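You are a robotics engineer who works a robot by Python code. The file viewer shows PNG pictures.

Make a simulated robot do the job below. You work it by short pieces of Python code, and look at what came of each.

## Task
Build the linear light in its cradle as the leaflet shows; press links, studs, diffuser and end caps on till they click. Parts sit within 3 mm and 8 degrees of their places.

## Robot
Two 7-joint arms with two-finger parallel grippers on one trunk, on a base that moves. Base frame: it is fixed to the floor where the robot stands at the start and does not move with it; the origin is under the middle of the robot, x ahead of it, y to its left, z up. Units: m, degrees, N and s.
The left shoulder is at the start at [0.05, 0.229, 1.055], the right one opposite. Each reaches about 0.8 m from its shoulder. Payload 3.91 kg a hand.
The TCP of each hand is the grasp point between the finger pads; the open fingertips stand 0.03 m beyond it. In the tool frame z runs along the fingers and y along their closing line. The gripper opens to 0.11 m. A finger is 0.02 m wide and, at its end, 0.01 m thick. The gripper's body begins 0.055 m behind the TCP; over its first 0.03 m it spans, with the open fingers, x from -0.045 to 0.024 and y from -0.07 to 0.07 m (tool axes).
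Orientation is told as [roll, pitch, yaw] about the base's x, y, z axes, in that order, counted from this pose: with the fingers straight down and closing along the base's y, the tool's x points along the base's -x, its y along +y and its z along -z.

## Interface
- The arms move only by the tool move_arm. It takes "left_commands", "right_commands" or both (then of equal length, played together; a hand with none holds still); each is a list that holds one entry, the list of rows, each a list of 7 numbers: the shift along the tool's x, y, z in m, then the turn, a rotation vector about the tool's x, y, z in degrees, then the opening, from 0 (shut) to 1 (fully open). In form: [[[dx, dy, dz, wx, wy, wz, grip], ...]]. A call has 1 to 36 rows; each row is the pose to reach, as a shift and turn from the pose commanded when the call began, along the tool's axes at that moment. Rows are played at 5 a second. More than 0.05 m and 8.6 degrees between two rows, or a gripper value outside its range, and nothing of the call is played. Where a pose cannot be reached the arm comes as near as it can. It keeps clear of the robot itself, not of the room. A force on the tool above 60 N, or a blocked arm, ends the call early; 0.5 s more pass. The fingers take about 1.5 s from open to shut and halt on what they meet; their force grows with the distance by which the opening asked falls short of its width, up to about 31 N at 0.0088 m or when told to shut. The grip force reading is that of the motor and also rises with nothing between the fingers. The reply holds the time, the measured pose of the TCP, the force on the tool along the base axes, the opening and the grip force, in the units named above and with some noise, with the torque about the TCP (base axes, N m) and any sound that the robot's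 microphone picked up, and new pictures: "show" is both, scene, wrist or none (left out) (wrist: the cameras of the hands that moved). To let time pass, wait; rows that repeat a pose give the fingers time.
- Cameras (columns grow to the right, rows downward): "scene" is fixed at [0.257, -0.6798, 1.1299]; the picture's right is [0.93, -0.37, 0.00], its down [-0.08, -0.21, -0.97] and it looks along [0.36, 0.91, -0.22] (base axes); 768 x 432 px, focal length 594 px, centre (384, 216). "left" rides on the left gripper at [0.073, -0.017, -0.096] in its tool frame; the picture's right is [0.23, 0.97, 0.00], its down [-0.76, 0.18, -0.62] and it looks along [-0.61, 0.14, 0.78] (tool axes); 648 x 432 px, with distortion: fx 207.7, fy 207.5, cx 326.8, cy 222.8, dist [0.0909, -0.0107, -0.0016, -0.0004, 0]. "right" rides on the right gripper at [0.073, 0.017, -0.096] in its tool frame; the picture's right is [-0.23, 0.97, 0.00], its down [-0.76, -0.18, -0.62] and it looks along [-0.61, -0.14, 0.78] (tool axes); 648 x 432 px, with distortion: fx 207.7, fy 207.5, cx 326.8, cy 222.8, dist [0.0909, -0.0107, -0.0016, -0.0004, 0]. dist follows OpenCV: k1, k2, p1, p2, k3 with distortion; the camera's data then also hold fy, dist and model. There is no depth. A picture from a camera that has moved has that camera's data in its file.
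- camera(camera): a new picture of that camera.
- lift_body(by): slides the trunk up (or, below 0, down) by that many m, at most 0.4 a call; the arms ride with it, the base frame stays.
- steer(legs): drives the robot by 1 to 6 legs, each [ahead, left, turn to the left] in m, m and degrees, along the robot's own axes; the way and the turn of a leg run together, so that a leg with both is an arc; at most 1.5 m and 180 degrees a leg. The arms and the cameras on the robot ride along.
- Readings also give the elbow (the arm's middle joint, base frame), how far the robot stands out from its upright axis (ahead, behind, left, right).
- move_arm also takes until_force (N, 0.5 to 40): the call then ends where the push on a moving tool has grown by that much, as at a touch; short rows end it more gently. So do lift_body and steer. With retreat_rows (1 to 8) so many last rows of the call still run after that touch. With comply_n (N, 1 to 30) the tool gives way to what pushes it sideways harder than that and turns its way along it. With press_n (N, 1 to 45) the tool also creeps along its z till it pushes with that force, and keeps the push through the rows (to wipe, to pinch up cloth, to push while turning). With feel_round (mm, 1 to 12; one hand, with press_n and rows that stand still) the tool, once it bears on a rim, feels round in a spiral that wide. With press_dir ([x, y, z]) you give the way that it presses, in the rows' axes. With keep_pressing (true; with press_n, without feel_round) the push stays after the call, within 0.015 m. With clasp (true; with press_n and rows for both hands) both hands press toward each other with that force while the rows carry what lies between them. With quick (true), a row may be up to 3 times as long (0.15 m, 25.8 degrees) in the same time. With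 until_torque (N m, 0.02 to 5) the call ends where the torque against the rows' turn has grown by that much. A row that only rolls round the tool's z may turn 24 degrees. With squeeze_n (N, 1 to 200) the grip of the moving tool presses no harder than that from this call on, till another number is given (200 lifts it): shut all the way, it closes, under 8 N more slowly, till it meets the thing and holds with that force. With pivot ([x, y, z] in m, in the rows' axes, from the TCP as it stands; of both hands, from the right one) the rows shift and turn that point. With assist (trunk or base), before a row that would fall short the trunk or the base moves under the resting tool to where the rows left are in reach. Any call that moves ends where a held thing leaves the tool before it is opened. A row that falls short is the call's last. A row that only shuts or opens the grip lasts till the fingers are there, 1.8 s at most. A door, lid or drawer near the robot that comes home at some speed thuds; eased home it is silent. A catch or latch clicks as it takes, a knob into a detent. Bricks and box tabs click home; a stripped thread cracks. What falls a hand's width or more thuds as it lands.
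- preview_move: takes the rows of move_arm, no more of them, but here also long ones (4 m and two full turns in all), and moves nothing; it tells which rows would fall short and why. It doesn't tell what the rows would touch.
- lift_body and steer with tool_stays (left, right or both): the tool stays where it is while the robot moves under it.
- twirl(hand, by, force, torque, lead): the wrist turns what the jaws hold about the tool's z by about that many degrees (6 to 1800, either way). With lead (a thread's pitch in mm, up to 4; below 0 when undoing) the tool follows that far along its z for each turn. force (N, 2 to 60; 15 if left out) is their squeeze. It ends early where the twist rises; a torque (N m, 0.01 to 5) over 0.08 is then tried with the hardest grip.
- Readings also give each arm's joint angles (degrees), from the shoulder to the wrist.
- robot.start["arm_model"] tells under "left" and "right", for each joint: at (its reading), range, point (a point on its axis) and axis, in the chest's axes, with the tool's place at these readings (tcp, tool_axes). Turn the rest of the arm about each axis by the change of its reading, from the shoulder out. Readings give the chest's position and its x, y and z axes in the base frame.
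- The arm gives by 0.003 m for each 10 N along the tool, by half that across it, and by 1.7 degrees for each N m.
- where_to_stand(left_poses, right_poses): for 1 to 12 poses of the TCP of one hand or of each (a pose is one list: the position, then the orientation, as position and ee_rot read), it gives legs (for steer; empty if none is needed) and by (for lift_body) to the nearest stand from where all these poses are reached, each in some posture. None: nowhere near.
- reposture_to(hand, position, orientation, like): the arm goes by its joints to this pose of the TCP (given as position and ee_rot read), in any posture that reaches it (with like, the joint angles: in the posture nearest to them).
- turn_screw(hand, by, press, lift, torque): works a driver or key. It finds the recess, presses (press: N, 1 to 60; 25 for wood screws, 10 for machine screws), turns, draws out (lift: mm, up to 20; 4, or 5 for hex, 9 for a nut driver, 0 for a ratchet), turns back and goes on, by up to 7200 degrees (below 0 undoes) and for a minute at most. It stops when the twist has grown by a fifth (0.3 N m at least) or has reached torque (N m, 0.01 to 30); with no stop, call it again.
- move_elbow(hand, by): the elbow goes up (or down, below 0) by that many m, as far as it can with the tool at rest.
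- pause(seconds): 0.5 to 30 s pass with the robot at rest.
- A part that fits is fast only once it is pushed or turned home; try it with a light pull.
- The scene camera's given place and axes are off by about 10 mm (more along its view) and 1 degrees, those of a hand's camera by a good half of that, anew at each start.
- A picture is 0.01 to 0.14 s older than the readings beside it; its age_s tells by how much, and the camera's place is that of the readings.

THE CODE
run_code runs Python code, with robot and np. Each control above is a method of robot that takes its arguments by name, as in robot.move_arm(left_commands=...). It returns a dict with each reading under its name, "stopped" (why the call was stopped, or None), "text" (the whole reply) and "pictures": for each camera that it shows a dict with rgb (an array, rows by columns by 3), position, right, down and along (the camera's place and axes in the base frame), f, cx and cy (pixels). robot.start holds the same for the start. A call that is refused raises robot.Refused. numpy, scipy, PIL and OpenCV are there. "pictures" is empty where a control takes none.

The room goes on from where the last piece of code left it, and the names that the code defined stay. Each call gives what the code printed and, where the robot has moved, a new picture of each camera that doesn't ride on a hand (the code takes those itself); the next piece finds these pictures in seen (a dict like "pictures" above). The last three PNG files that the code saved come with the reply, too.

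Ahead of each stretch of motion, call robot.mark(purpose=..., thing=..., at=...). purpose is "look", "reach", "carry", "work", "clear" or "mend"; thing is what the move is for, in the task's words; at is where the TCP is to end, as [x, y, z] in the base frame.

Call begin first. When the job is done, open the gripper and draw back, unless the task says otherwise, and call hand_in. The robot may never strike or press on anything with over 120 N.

Request:
begin()

```text
The code runs in /workdir/runs/start0.
t: 0.0
left_position: [0.3975, 0.1241, 1.0983]
left_ee_rot: [0.0, 0.0, 0.2]
left_wrist_force: [-0.7, 0.0, 0.8]
left_torque: [-0.02, -0.01, 0.0]
left_opening: 0.11
left_grip_force: 0.2
left_joint angles: [110.0, 32.0, -71.6, 97.7, -67.3, 115.2, -106.3]
left_elbow: [0.3029, 0.3784, 1.1532]
right_position: [0.3662, -0.1995, 1.0145]
right_ee_rot: [0.1, 0.0, 0.0]
right_wrist_force: [-0.6, 0.0, 0.5]
right_torque: [0.0, 0.01, 0.03]
right_opening: 0.1097
right_grip_force: 0.1
right_joint angles: [92.2, 48.8, -62.2, 117.5, -74.0, 115.2, -107.4]
right_elbow: [0.2696, -0.4501, 1.0736]
trunk travel left (down, up): [-0.275, 0.228]
robot x, y, heading: [-0.0011, -0.0033, -0.1]
stands out: [0.443, 0.295, 0.445, 0.519]
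chest position: [-0.0003, -0.001, 1.0537]
chest axes: [[1.0, 0.0, 0.0], [0.0, 1.0, 0.0], [0.0, 0.0, 1.0]]
at 0 s; pictures: scene
```

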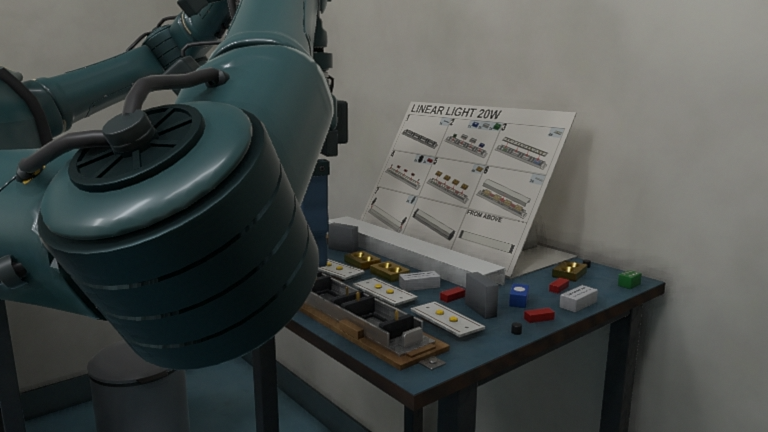

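```python
from PIL import Image
import json
print(robot.start.keys())
P={}
for c in ['scene','left','right']:
    r=robot.camera(camera=c)
    p=r['pictures'][c]; P[c]=p
    print(c,{k:(v if k!='rgb' else v.shape) for k,v in p.items()})
    im=Image.fromarray(p['rgb']); im=im.resize((im.width*2,im.height*2),Image.LANCZOS); im.save(f'{c}0.png')
print(robot.start['arm_model'])
print(r['text'])
```

```text
dict_keys(['stopped', 'text', 't', 'left_position', 'left_ee_rot', 'left_wrist_force', 'left_torque', 'left_opening', 'left_grip_force', 'left_joint angles', 'left_elbow', 'right_position', 'right_ee_rot', 'right_wrist_force', 'right_torque', 'right_opening', 'right_grip_force', 'right_joint angles', 'right_elbow', 'trunk travel left (down, up)', 'robot x, y, heading', 'stands out', 'chest position', 'chest axes', 'pictures', 'arm_model'])
scene {'position': array([ 0.257 , -0.6798,  1.1299]), 'right': array([ 0.9304, -0.3667,  0.    ]), 'down': array([-0.0817, -0.2072, -0.9749]), 'along': array([ 0.3575,  0.907 , -0.2227]), 'f': 593.5, 'cx': 384.0, 'cy': 216.0, 'age_s': 0.06, 'rgb': (432, 768, 3)}
left {'position': array([0.3243, 0.1071, 1.1954]), 'right': array([-0.2306,  0.9731,  0.0013]), 'down': array([0.7608, 0.1795, 0.6237]), 'along': array([ 0.6067,  0.1447, -0.7817]), 'f': 207.7, 'cx': 326.8, 'cy': 222.8, 'fy': 207.5, 'dist': array([ 0.0909, -0.0107, -0.0016, -0.0004,  0.    ]), 'model': 'radial', 'age_s': 0.022, 'rgb': (432, 648, 3)}
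right {'position': array([ 0.2944, -0.1821,  1.1121]), 'right': array([2.284e-01, 9.735e-01, 6.000e-04]), 'down': array([ 0.761 , -0.179 ,  0.6236]), 'along': array([ 0.6072, -0.142 , -0.7817]), 'f': 207.7, 'cx': 326.8, 'cy': 222.8, 'fy': 207.5, 'dist': array([ 0.0909, -0.0107, -0.0016, -0.0004,  0.    ]), 'model': 'radial', 'age_s': 0.017, 'rgb': (432, 648, 3)}
{'left': {'at': [110.02, 31.97, -71.62, 97.66, -67.27, 115.16, -106.28], 'range': [[-66.0, 170.0], [-23.0, 147.0], [-147.0, 147.0], [2.0, 144.0], [-164.0, 164.0], [-115.0, 115.0], [-172.0, 172.0]], 'point': [[0.05, 0.1646, 0.0], [0.05, 0.229, 0.0], [0.1241, 0.2782, 0.027], [0.3044, 0.3771, 0.0994], [0.3456, 0.302, 0.1472], [0.3976, 0.1249, 0.234], [0.3976, 0.1249, 0.179]], 'axis': [[0.0, -1.0, 0.0], [-0.3423, 0.0, 0.9396], [-0.797, -0.5295, -0.2903], [0.4817, -0.2674, -0.8345], [-0.2548, 0.8684, -0.4254], [0.9595, 0.2817, 0.0004], [-0.0005, 0.0001, 1.0]], 'slides': [False, False, False, False, False, False, False], 'tcp': [0.3977, 0.1249, 0.044], 'tool_axes': [[-1.0, -0.0015, -0.0005], [-0.0015, 1.0, -0.0001], [0.0005, -0.0001, -1.0]]}, 'right': {'at': [92.23, 48.8, -62.16, 117.48, -73.97, 115.16, -107.36], 'range': [[-66.0, 170.0], [-23.0, 147.0], [-147.0, 147.0], [2.0, 144.0], [-164.0, 164.0], [-115.0, 115.0], [-172.0, 172.0]], 'point': [[0.05, -0.1646, 0.0], [0.05, -0.229, 0.0], [0.1112, -0.299, 0.0024], [0.267, -0.4506, 0.0178], [0.3105, -0.3757, 0.0636], [0.3656, -0.1994, 0.1504], [0.3656, -0.1994, 0.0954]], 'axis': [[0.0, -1.0, 0.0], [0.039, 0.0, -0.9992], [0.6581, -0.7525, 0.0257], [-0.3856, -0.3076, 0.8699], [0.27, 0.8639, 0.4252], [-0.9545, 0.2984, 0.0], [0.0, -0.0001, -1.0]], 'slides': [False, False, False, False, False, False, False], 'tcp': [0.3656, -0.1994, -0.0396], 'tool_axes': [[-1.0, 0.0, 0.0], [0.0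, 1.0, -0.0001], [0.0, -0.0001, -1.0]]}}
taken
at 0 s; pictures: scene0.png, left0.png, right0.png
```

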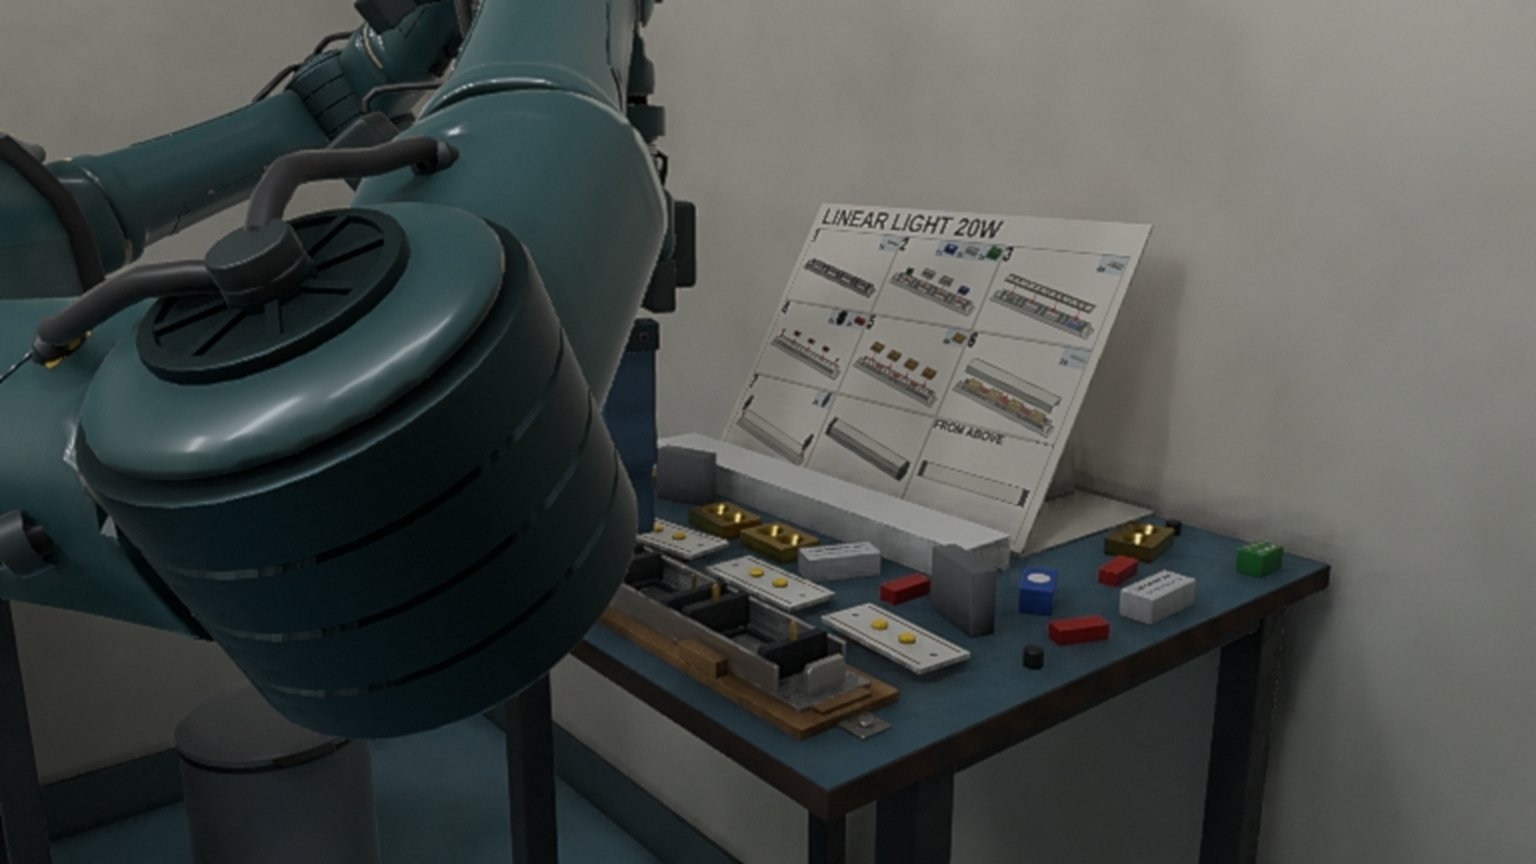

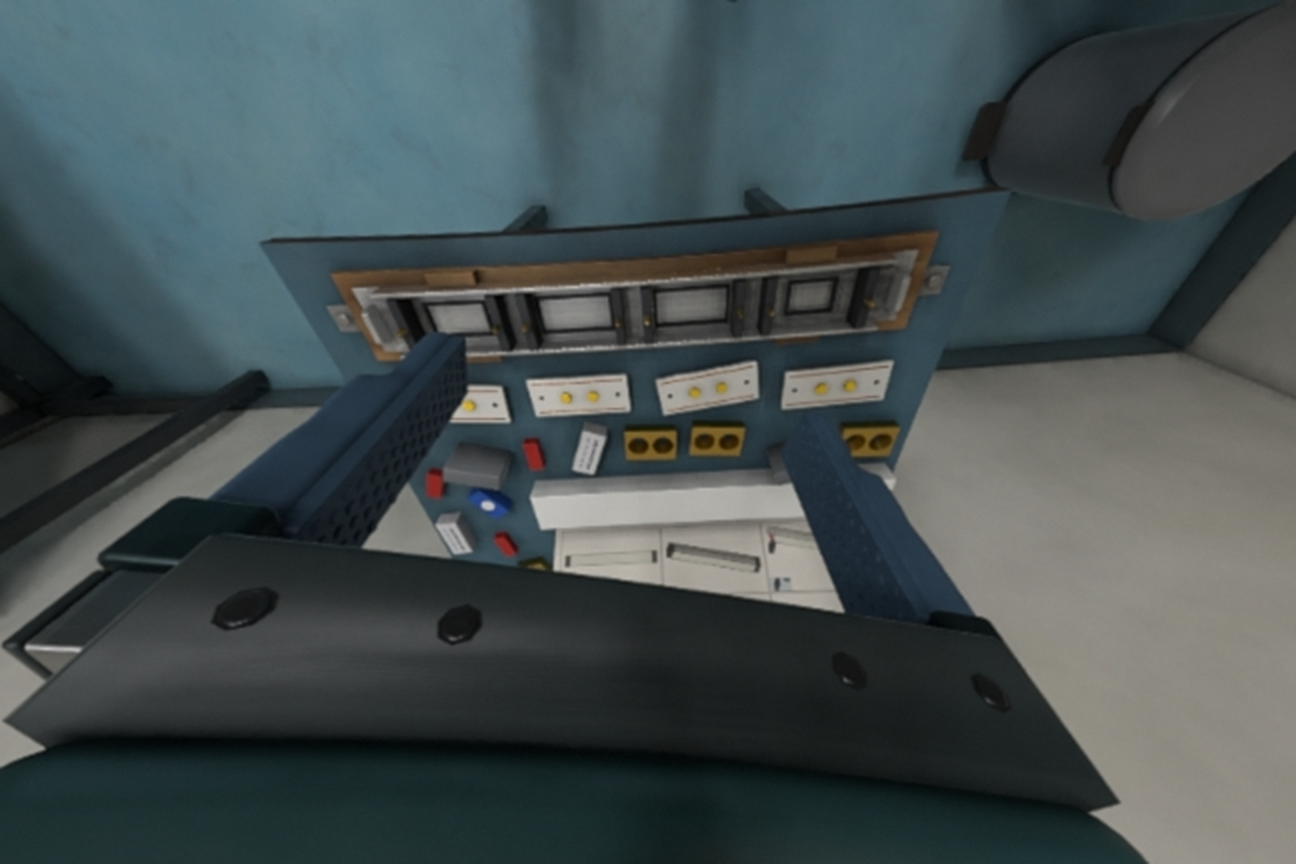

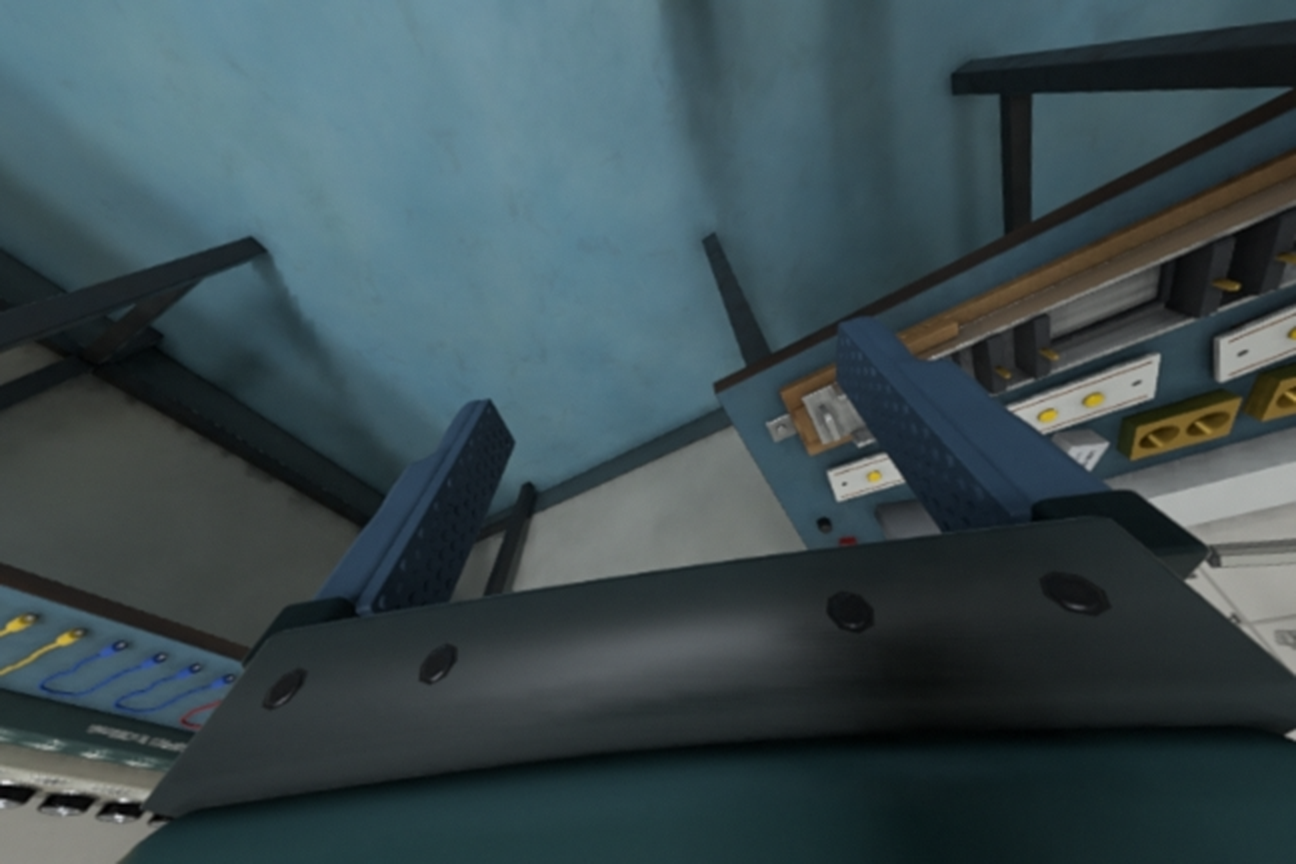

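```python
import cv2
def avg(c,n=8):
    ps=[robot.camera(camera=c)['pictures'][c] for i in range(n)]
    p=dict(ps[-1]); p['rgb']=np.mean([q['rgb'].astype(np.float32) for q in ps],0)
    for k in ['position','right','down','along']:
        p[k]=np.mean([q[k] for q in ps],0)
    return p
def save(a,name,gain=1.0):
    Image.fromarray(np.clip(a*gain,0,255).astype(np.uint8)).save(name)
def crop(p,x0,y0,x1,y1,s,name,gain=1.0,rot=False):
    a=p['rgb'][y0:y1,x0:x1].astype(np.float32)
    a=cv2.resize(a,None,fx=s,fy=s,interpolation=cv2.INTER_CUBIC)
    if rot: a=a[::-1,::-1]
    save(a,name,gain)
S0=avg('scene',16); L0=avg('left',12); R0=avg('right',12)
crop(S0,355,90,585,280,6,'a.png',1.5)
crop(S0,290,200,680,420,4,'b.png',1.6)
crop(L0,120,85,520,315,4,'c.png',1.3,rot=True)
```

```text
at 0 s; pictures: a.png, b.png, c.png
```

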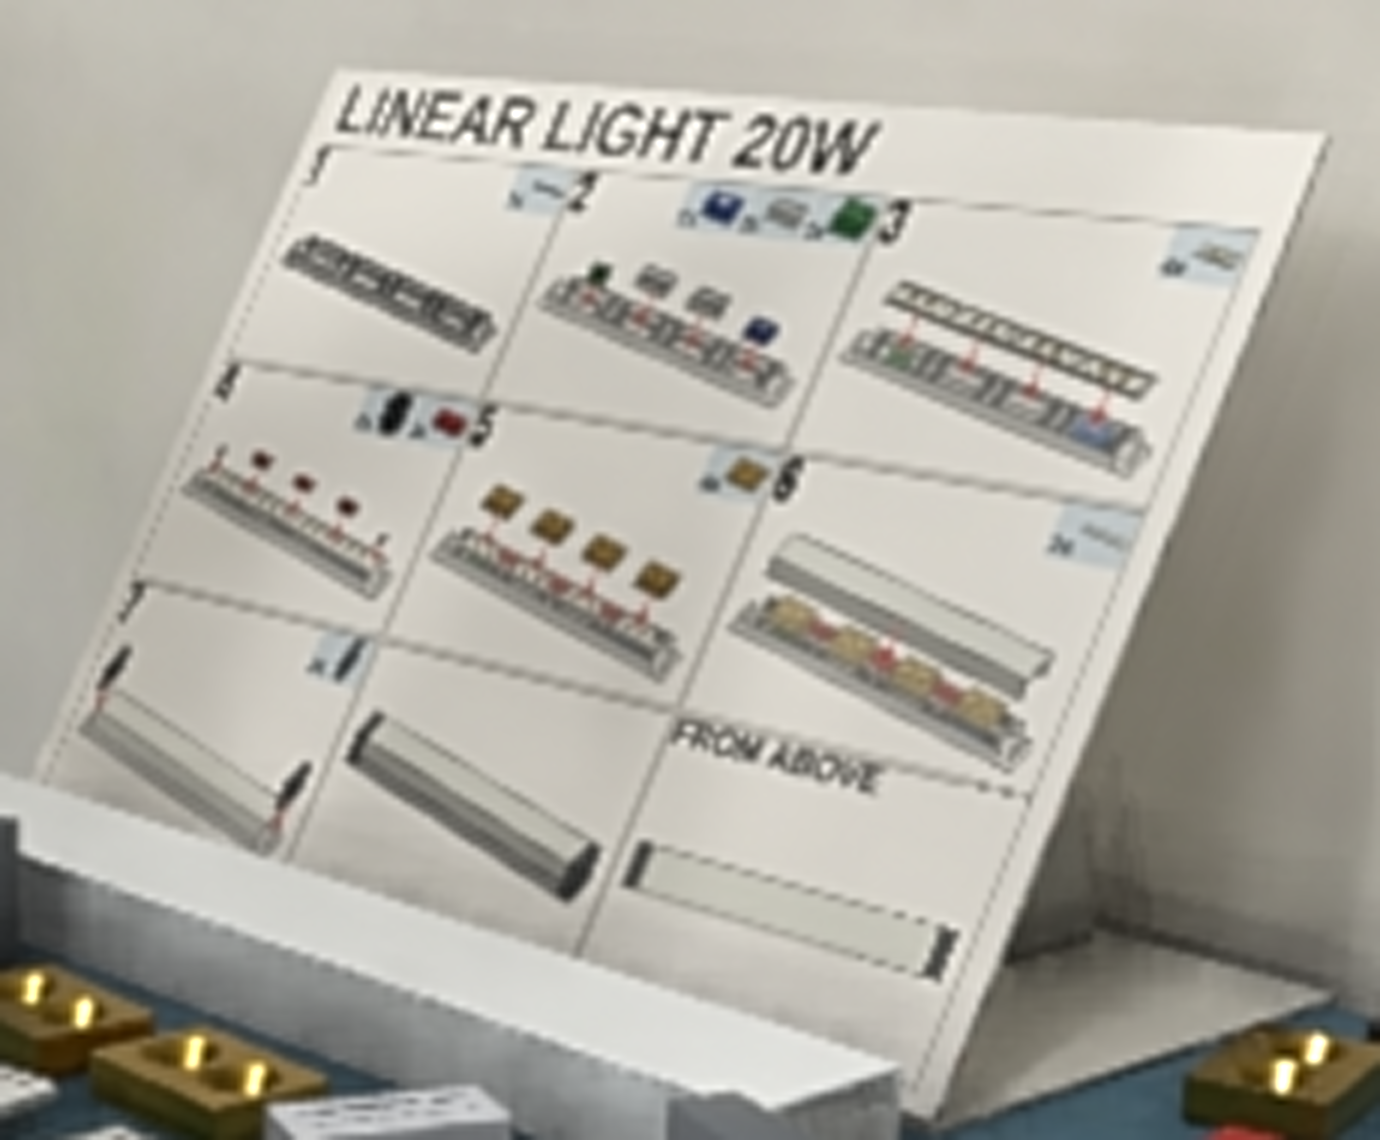

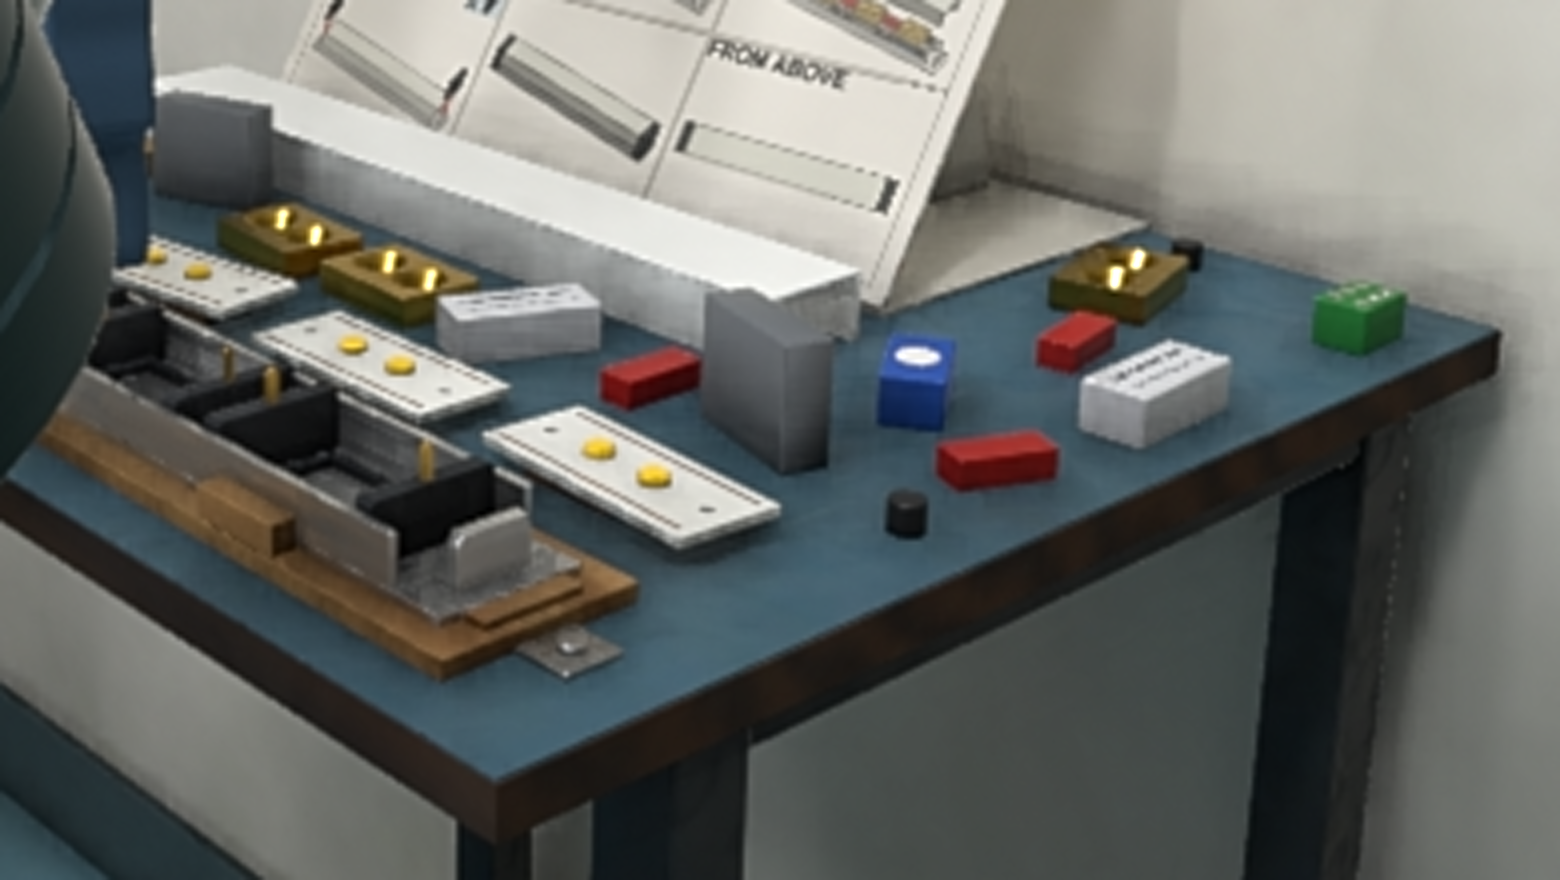

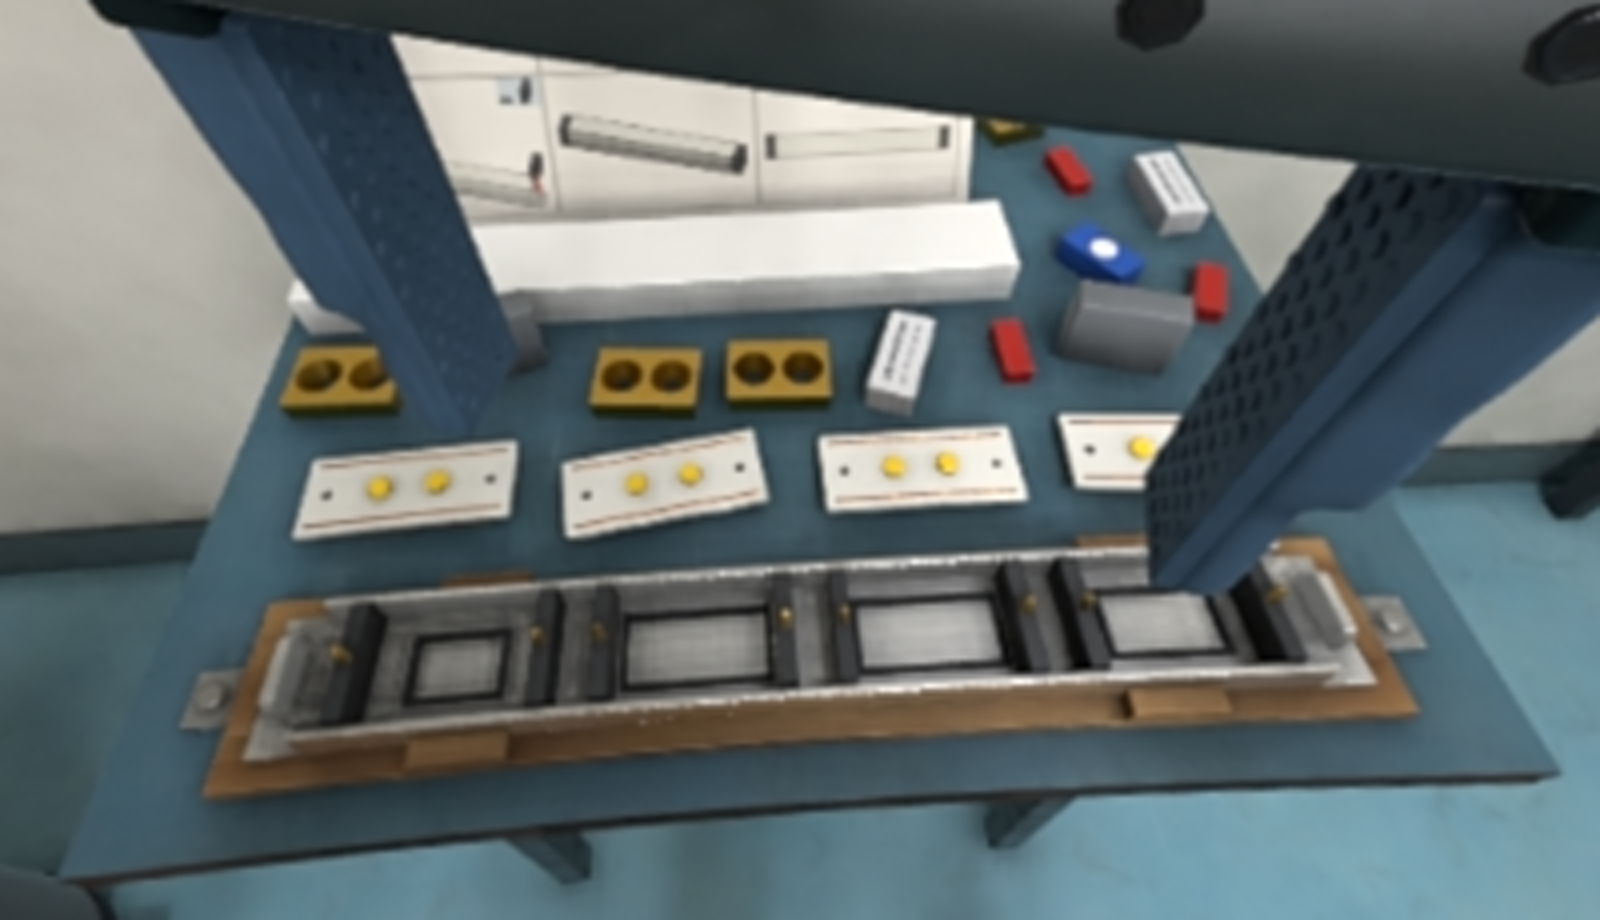

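```python
import time
from scipy.spatial.transform import Rotation as Rot
from scipy.optimize import least_squares
np.set_printoptions(precision=4,suppress=True,linewidth=160)
def Rcam(p):
    R=np.stack([p['right'],p['down'],p['along']],1)
    u,s,vt=np.linalg.svd(R); return u@vt
def Kd(p):
    K=np.array([[p['f'],0,p['cx']],[0,p.get('fy',p['f']),p['cy']],[0,0,1.]])
    return K,np.array(p.get('dist',np.zeros(5)),float)
def distort(p,x,y):
    K,d=Kd(p); k1,k2,p1,p2,k3=d
    r2=x*x+y*y; f=1+k1*r2+k2*r2*r2+k3*r2**3
    xd=x*f+2*p1*x*y+p2*(r2+2*x*x); yd=y*f+p1*(r2+2*y*y)+2*p2*x*y
    return K[0,0]*xd+K[0,2],K[1,1]*yd+K[1,2]
def proj(p,X):
    X=np.asarray(X,float); c=(X-p['position'])@Rcam(p)
    u,v=distort(p,c[...,0]/c[...,2],c[...,1]/c[...,2])
    return np.stack([u,v],-1)
def ray(p,uv):
    K,d=Kd(p)
    n=cv2.undistortPointsIter(np.array(uv,float).reshape(-1,1,2),K,d,None,None,(cv2.TERM_CRITERIA_COUNT|cv2.TERM_CRITERIA_EPS,100,1e-10)).reshape(-1,2)
    r=np.c_[n,np.ones(len(n))]@Rcam(p).T
    r/=np.linalg.norm(r,axis=1,keepdims=True)
    return r[0] if np.ndim(uv)==1 else r
def onz(p,uv,z):
    r=ray(p,uv); t=(z-p['position'][2])/r[...,2]
    return p['position']+r*np.asarray(t)[...,None]
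def tri(obs):
    A=np.zeros((3,3));b=np.zeros(3)
    for p,uv in obs:
        r=ray(p,uv); M=np.eye(3)-np.outer(r,r); A+=M;b+=M@p['position']
    X=np.linalg.solve(A,b)
    return X,[np.round(proj(p,X)-uv,1) for p,uv in obs]
def sb(x,y): return (290+(x+.5)/4-.5,200+(y+.5)/4-.5)
def lc(x,y): return (520-(x+.5)/4-.5,315-(y+.5)/4-.5)
print('table corner',tri([(S0,sb(497,783)),(L0,lc(1558,771)),(R0,(358,195))]))
print('cradle corner',tri([(S0,sb(442,660)),(L0,lc(1417,710))]))
print('sensor dot',tri([(S0,sb(917,356)),(L0,lc(1104,248))]))
print('led b3 a',tri([(S0,sb(352,345)),(L0,lc(894,466)),(R0,(546.5,199.5))]))
print('led b3 b',tri([(S0,sb(399,366)),(L0,lc(947,464)),(R0,(523.5,207.5))]))
print('led b4 a',tri([(S0,sb(599,449)),(L0,lc(1141,448))]))
print('pin8 top',tri([(S0,sb(426,443)),(L0,lc(1281,596))]))
print('pin7 top',tri([(S0,sb(272,368)),(L0,lc(1093,602))]))
print('pin6 top',tri([(S0,sb(229,348)),(L0,lc(1031,603))]))
print('screw',tri([(S0,sb(571,634)),(L0,lc(1396,624)),(R0,(390,213))]))
```

```text
table corner (array([ 0.4879, -0.174 ,  0.8127]), [array([-1.4,  0.6]), array([ 1.2, -2.4]), array([-0.3,  3.5])])
cradle corner (array([ 0.4965, -0.1242,  0.8236]), [array([ 1.1, -0.7]), array([ 0.2, -0.9])])
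sensor dot (array([ 0.7328, -0.002 ,  0.8407]), [array([ 0.8, -0.9]), array([ 0.3, -0.7])])
led b3 a (array([0.5528, 0.0984, 0.8316]), [array([-0.5,  1.4]), array([ 0.5, -2.1]), array([1.3, 4. ])])
led b3 b (array([0.561 , 0.0726, 0.8312]), [array([-0.6,  1.3]), array([ 0.4, -1.9]), array([1.1, 3.6])])
led b4 a (array([ 0.5963, -0.0213,  0.8323]), [array([ 0.7, -0.6]), array([ 0.2, -0.6])])
pin8 top (array([ 0.5157, -0.0623,  0.8605]), [array([-0.3,  0.2]), array([-0.1,  0.2])])
pin7 top (array([0.4925, 0.0112, 0.8626]), [array([-0.,  0.]), array([-0.,  0.])])
pin6 top (array([0.4859, 0.0355, 0.8623]), [array([ 0.1, -0. ]), array([ 0. , -0.1])])
screw (array([ 0.5321, -0.1247,  0.8219]), [array([-2.,  2.]), array([ 0.7, -1.9]), array([0.3, 3.8])])
at 0 s; pictures: none, as the robot has not moved
```

```python
def ortho(p,z,c,ang,w,h,res,name=None,gain=1.3,grid=0.05,marks=None):
    # top view; picture up = direction ang (deg), c centre (base xy)
    a=np.radians(ang); ex=np.array([np.cos(a),np.sin(a),0]); ey=np.array([-np.sin(a),np.cos(a),0])
    W=int(w/res);H=int(h/res)
    jj,ii=np.meshgrid(np.arange(W),np.arange(H))
    X=np.array([c[0],c[1],z])+(-(ii-H/2)*res)[...,None]*ex+(-(jj-W/2)*res)[...,None]*ey
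    uv=proj(p,X).astype(np.float32)
    im=cv2.remap(p['rgb'].astype(np.float32),uv[...,0],uv[...,1],cv2.INTER_CUBIC)
    im=np.ascontiguousarray(np.clip(im*gain,0,255).astype(np.uint8))
    if grid:
        for k in range(-40,41):
            j=int(round(W/2-k*grid/res)); i=int(round(H/2-k*grid/res))
            if 0<=j<W: cv2.line(im,(j,0),(j,12),(255,0,0),1); cv2.putText(im,f'{k*grid*1000:.0f}',(j+2,24),0,0.45,(255,0,0),1)
            if 0<=i<H: cv2.line(im,(0,i),(12,i),(255,0,0),1); cv2.putText(im,f'{k*grid*1000:.0f}',(14,i+4),0,0.45,(255,0,0),1)
    if name: Image.fromarray(im).save(name)
    return im
ortho(L0,0.825,(0.58,0.18),17,0.75,0.55,0.0005,'a.png');
ortho(S0,0.825,(0.58,0.18),17,0.75,0.65,0.0005,'b.png',1.6);
```

```text
at 0 s; pictures: a.png, b.png
```

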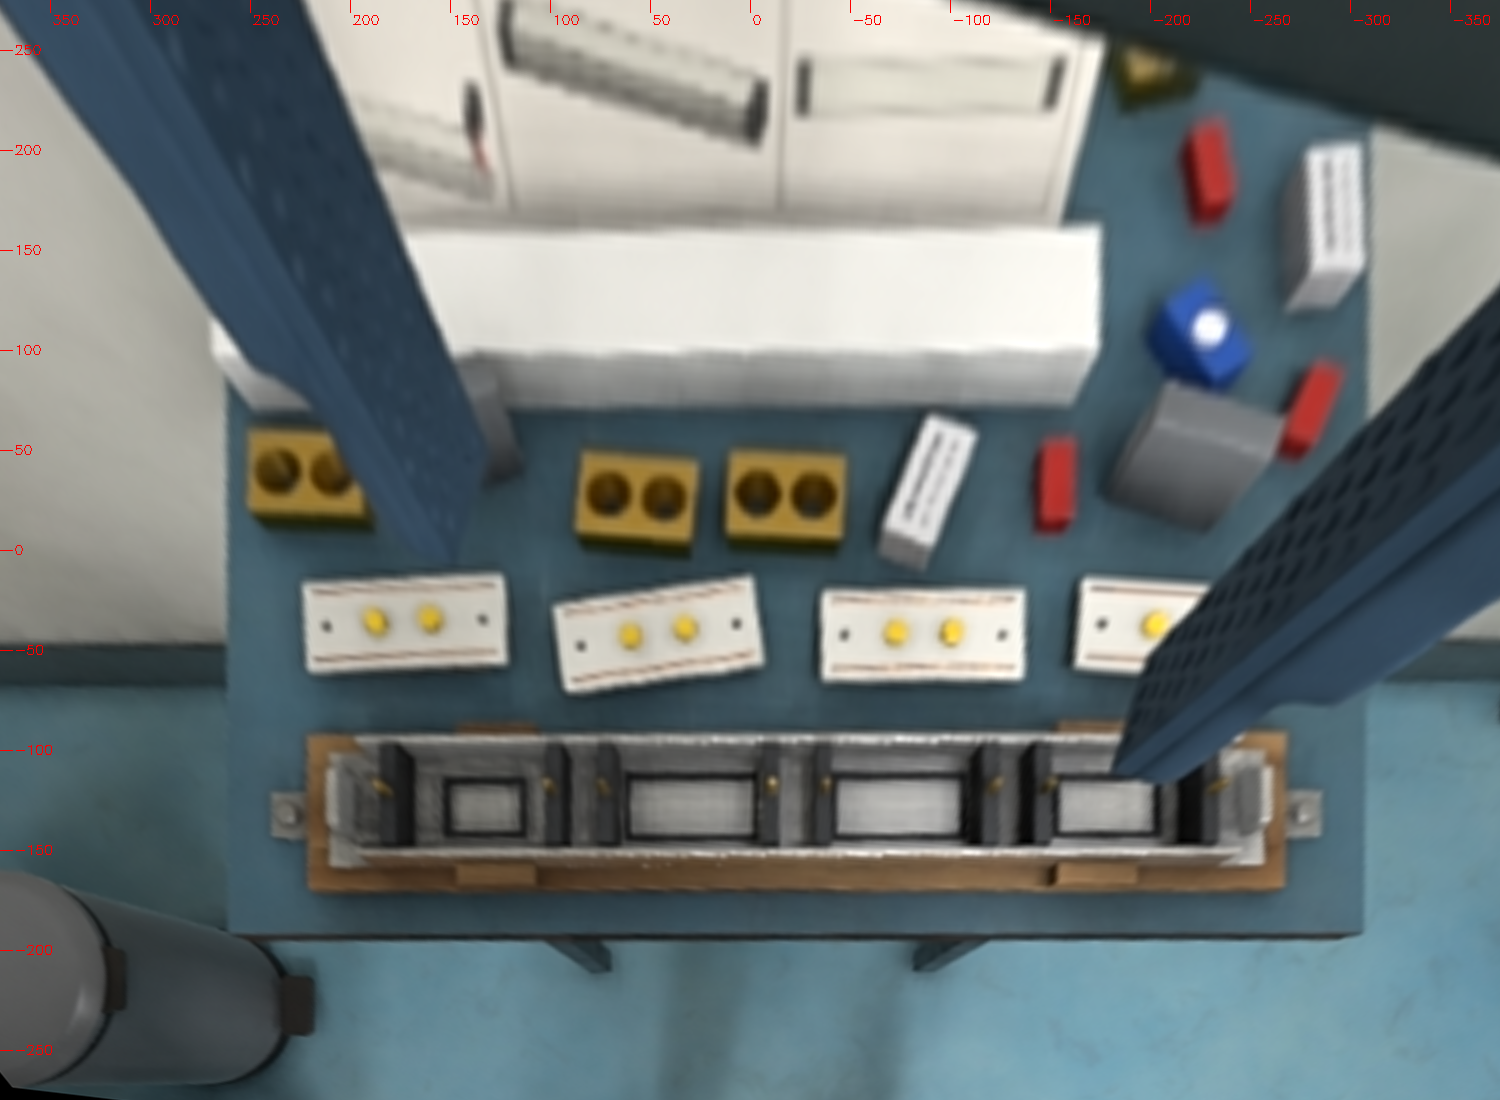

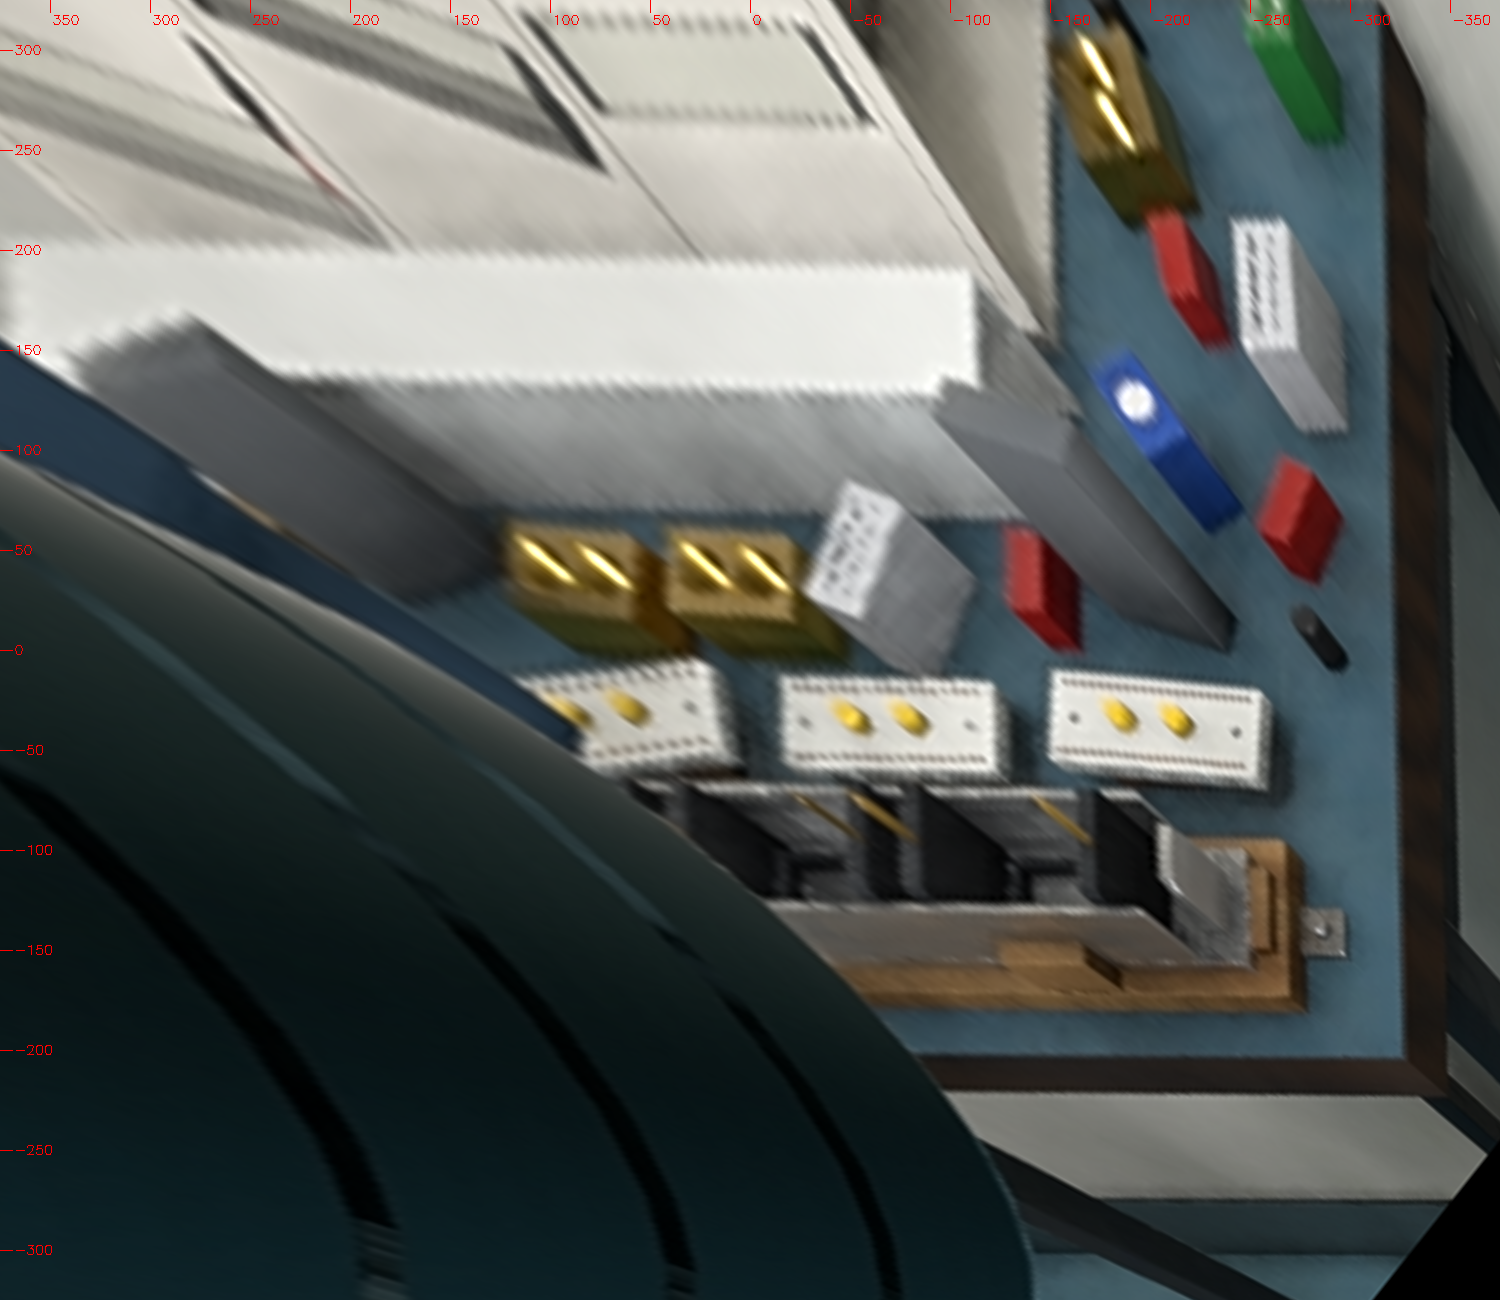

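```python
TA=np.radians(17.0); EU=np.array([np.cos(TA),np.sin(TA),0]); EV=np.array([-np.sin(TA),np.cos(TA),0]); T0=np.array([0.58,0.18,0])
RT=np.stack([EU,EV,[0,0,1]],1)
def toT(X): return (np.asarray(X)-T0)@RT*1000
def frT(U): return T0+np.asarray(U,float)/1000@RT.T
r=robot.camera(camera='left'); print(r.keys())
pp=np.array([robot.camera(camera='left')['pictures']['left']['position'] for i in range(10)]); print(pp.std(0),pp[:3])
for nm,uv,z in [('term bottom near',sb(1358,352),.817),('term top',sb(1358,295),.835),('stud far bottom',sb(1187,266),.817),('refl far top',sb(1118,268),.829),('table far right',sb(1500,332),.817),('table near right',sb(497,783),.817),('leaflet foot',sb(880,308),.817),('leaflet base far',sb(1148,222),.817),('stud near',sb(906,530),.817)]:
    print(nm,toT(onz(S0,uv,z)))
# leaflet top right corner: assume same v as foot
r_=ray(S0,(355+1330/6,90+130/6)); 
for v in (-150,-160):
    t=(v/1000-(S0['position']-T0)@EV)/(r_@EV); print('leaflet top right',toT(S0['position']+t*r_))
print('robot',toT([0,0,0]),'scene cam',toT(S0['position']))
crop(S0,520,230,680,330,10,'a.png',1.8)
crop(S0,250,280,680,432,3,'b.png',3)
crop(L0,250,0,450,60,6,'c.png',1.5)
```

```text
dict_keys(['stopped', 'text', 'taken', 'pictures'])
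[0. 0. 0.] [[0.3243 0.1071 1.1954]
 [0.3243 0.1071 1.1954]
 [0.3243 0.1071 1.1954]]
term bottom near [ 279.4956 -282.275   817.    ]
term top [ 292.7335 -273.0028  835.    ]
stud far bottom [ 324.0595 -178.2139  817.    ]
refl far top [ 265.3742 -183.0497  829.    ]
table far right [ 345.4494 -304.9632  817.    ]
table near right [-194.6544 -317.2356  817.    ]
leaflet foot [ 176.119  -132.4384  817.    ]
leaflet base far [ 368.5257 -128.9365  817.    ]
stud near [  10.4217 -281.2032  817.    ]
leaflet top right [ 304.9012 -150.     1079.7404]
leaflet top right [ 289.9276 -160.     1080.6086]
robot [-607.2837   -2.5593    0.    ] scene cam [-560.2676 -727.7948 1129.9   ]
at 0 s; pictures: a.png, b.png, c.png
```

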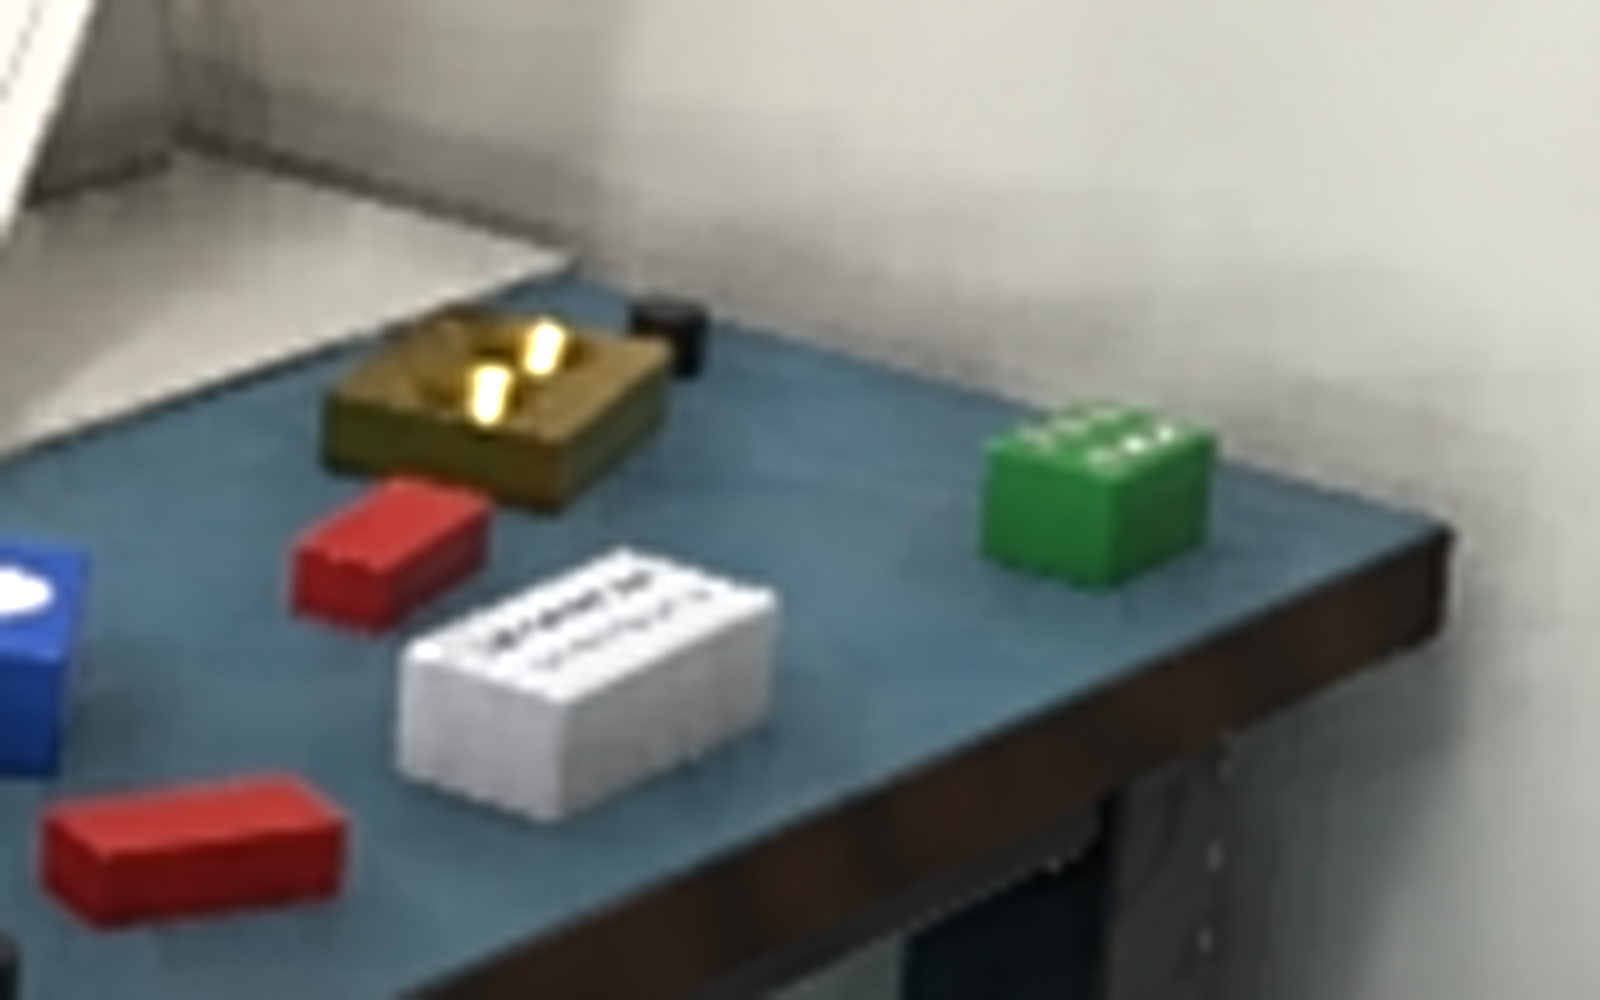

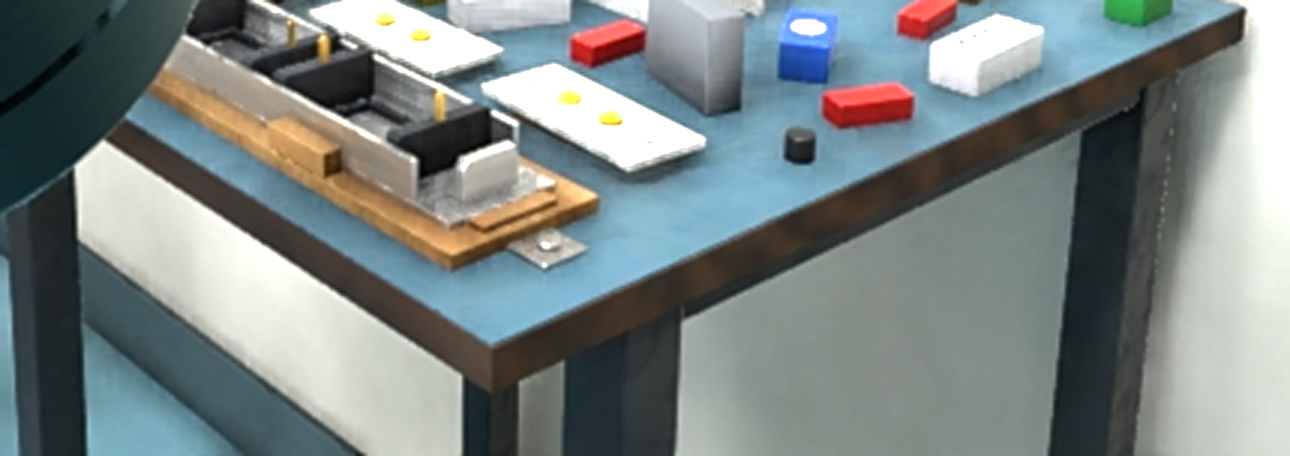

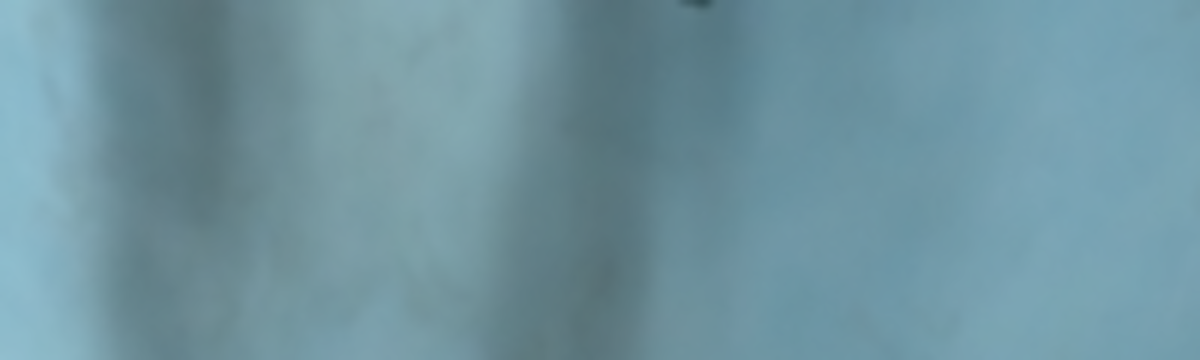

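```python
for nm,p,uv in [('wall floor L1',L0,(475,175)),('wall floor L2',L0,(572,167)),('wall floor L3',L0,(150,195.5)),('wall floor R1',R0,(300,230)),('wall floor R2',R0,(355,206)),('leg R',R0,(355,117)),('leg L',R0,(477,38)),('leg R',L0,(270,104)),('leg L',L0,(376,95)),('dark',L0,(366,0)),('bin',L0,(490,70))]:
    print(nm,toT(onz(p,uv,0)),onz(p,uv,0))
ortho(L0,0.0,(0.58,0.18),17,3.0,2.0,0.002,'a.png',grid=0.2);
ortho(R0,0.0,(0.58,0.18),17,3.0,2.0,0.002,'b.png',grid=0.2);
for uv in [(983,443),(1112,478),(1218,430),(1090,400)]:
    print('term',toT(onz(S0,(520+(uv[0]+.5)/10-.5,230+(uv[1]+.5)/10-.5),.835)))
for uv in [(323,402),(557,447),(670,345),(455,306)]:
    print('refl',toT(onz(S0,(520+(uv[0]+.5)/10-.5,230+(uv[1]+.5)/10-.5),.830)))
crop(S0,490,190,610,290,12,'c.png',2.2)
```

```text
wall floor L1 [378.4665 857.2061   0.    ] [0.6913 1.1104 0.    ]
wall floor L2 [ 376.9267 1350.9166    0.    ] [0.5455 1.5821 0.    ]
wall floor L3 [  394.0781 -1157.885      0.    ] [ 1.2954 -0.8121  0.    ]
wall floor R1 [ 349.2136 -903.9631    0.    ] [ 1.1782 -0.5824  0.    ]
wall floor R2 [ 359.9056 -482.628     0.    ] [ 1.0653 -0.1763  0.    ]
leg R [-103.8209 -265.8828    0.    ] [ 0.5585 -0.1046  0.    ]
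leg L [-101.1334  238.7175    0.    ] [0.4135 0.3787 0.    ]
leg R [ -80.8542 -286.1768    0.    ] [ 0.5863 -0.1173  0.    ]
leg L [-85.0048 232.7799   0.    ] [0.4307 0.3778 0.    ]
dark [-383.7564  163.5755    0.    ] [0.1652 0.2242 0.    ]
bin [-128.0396  720.7321    0.    ] [0.2468 0.8318 0.    ]
term [ 276.7398 -263.2697  835.    ]
term [ 276.6225 -284.8007  835.    ]
term [ 311.6358 -282.8087  835.    ]
term [ 310.113  -262.1666  835.    ]
refl [ 226.3825 -177.2282  830.    ]
refl [ 236.1871 -214.3796  830.    ]
refl [ 297.6073 -194.6721  830.    ]
refl [ 288.3552 -159.0265  830.    ]
at 0 s; pictures: a.png, b.png, c.png
```

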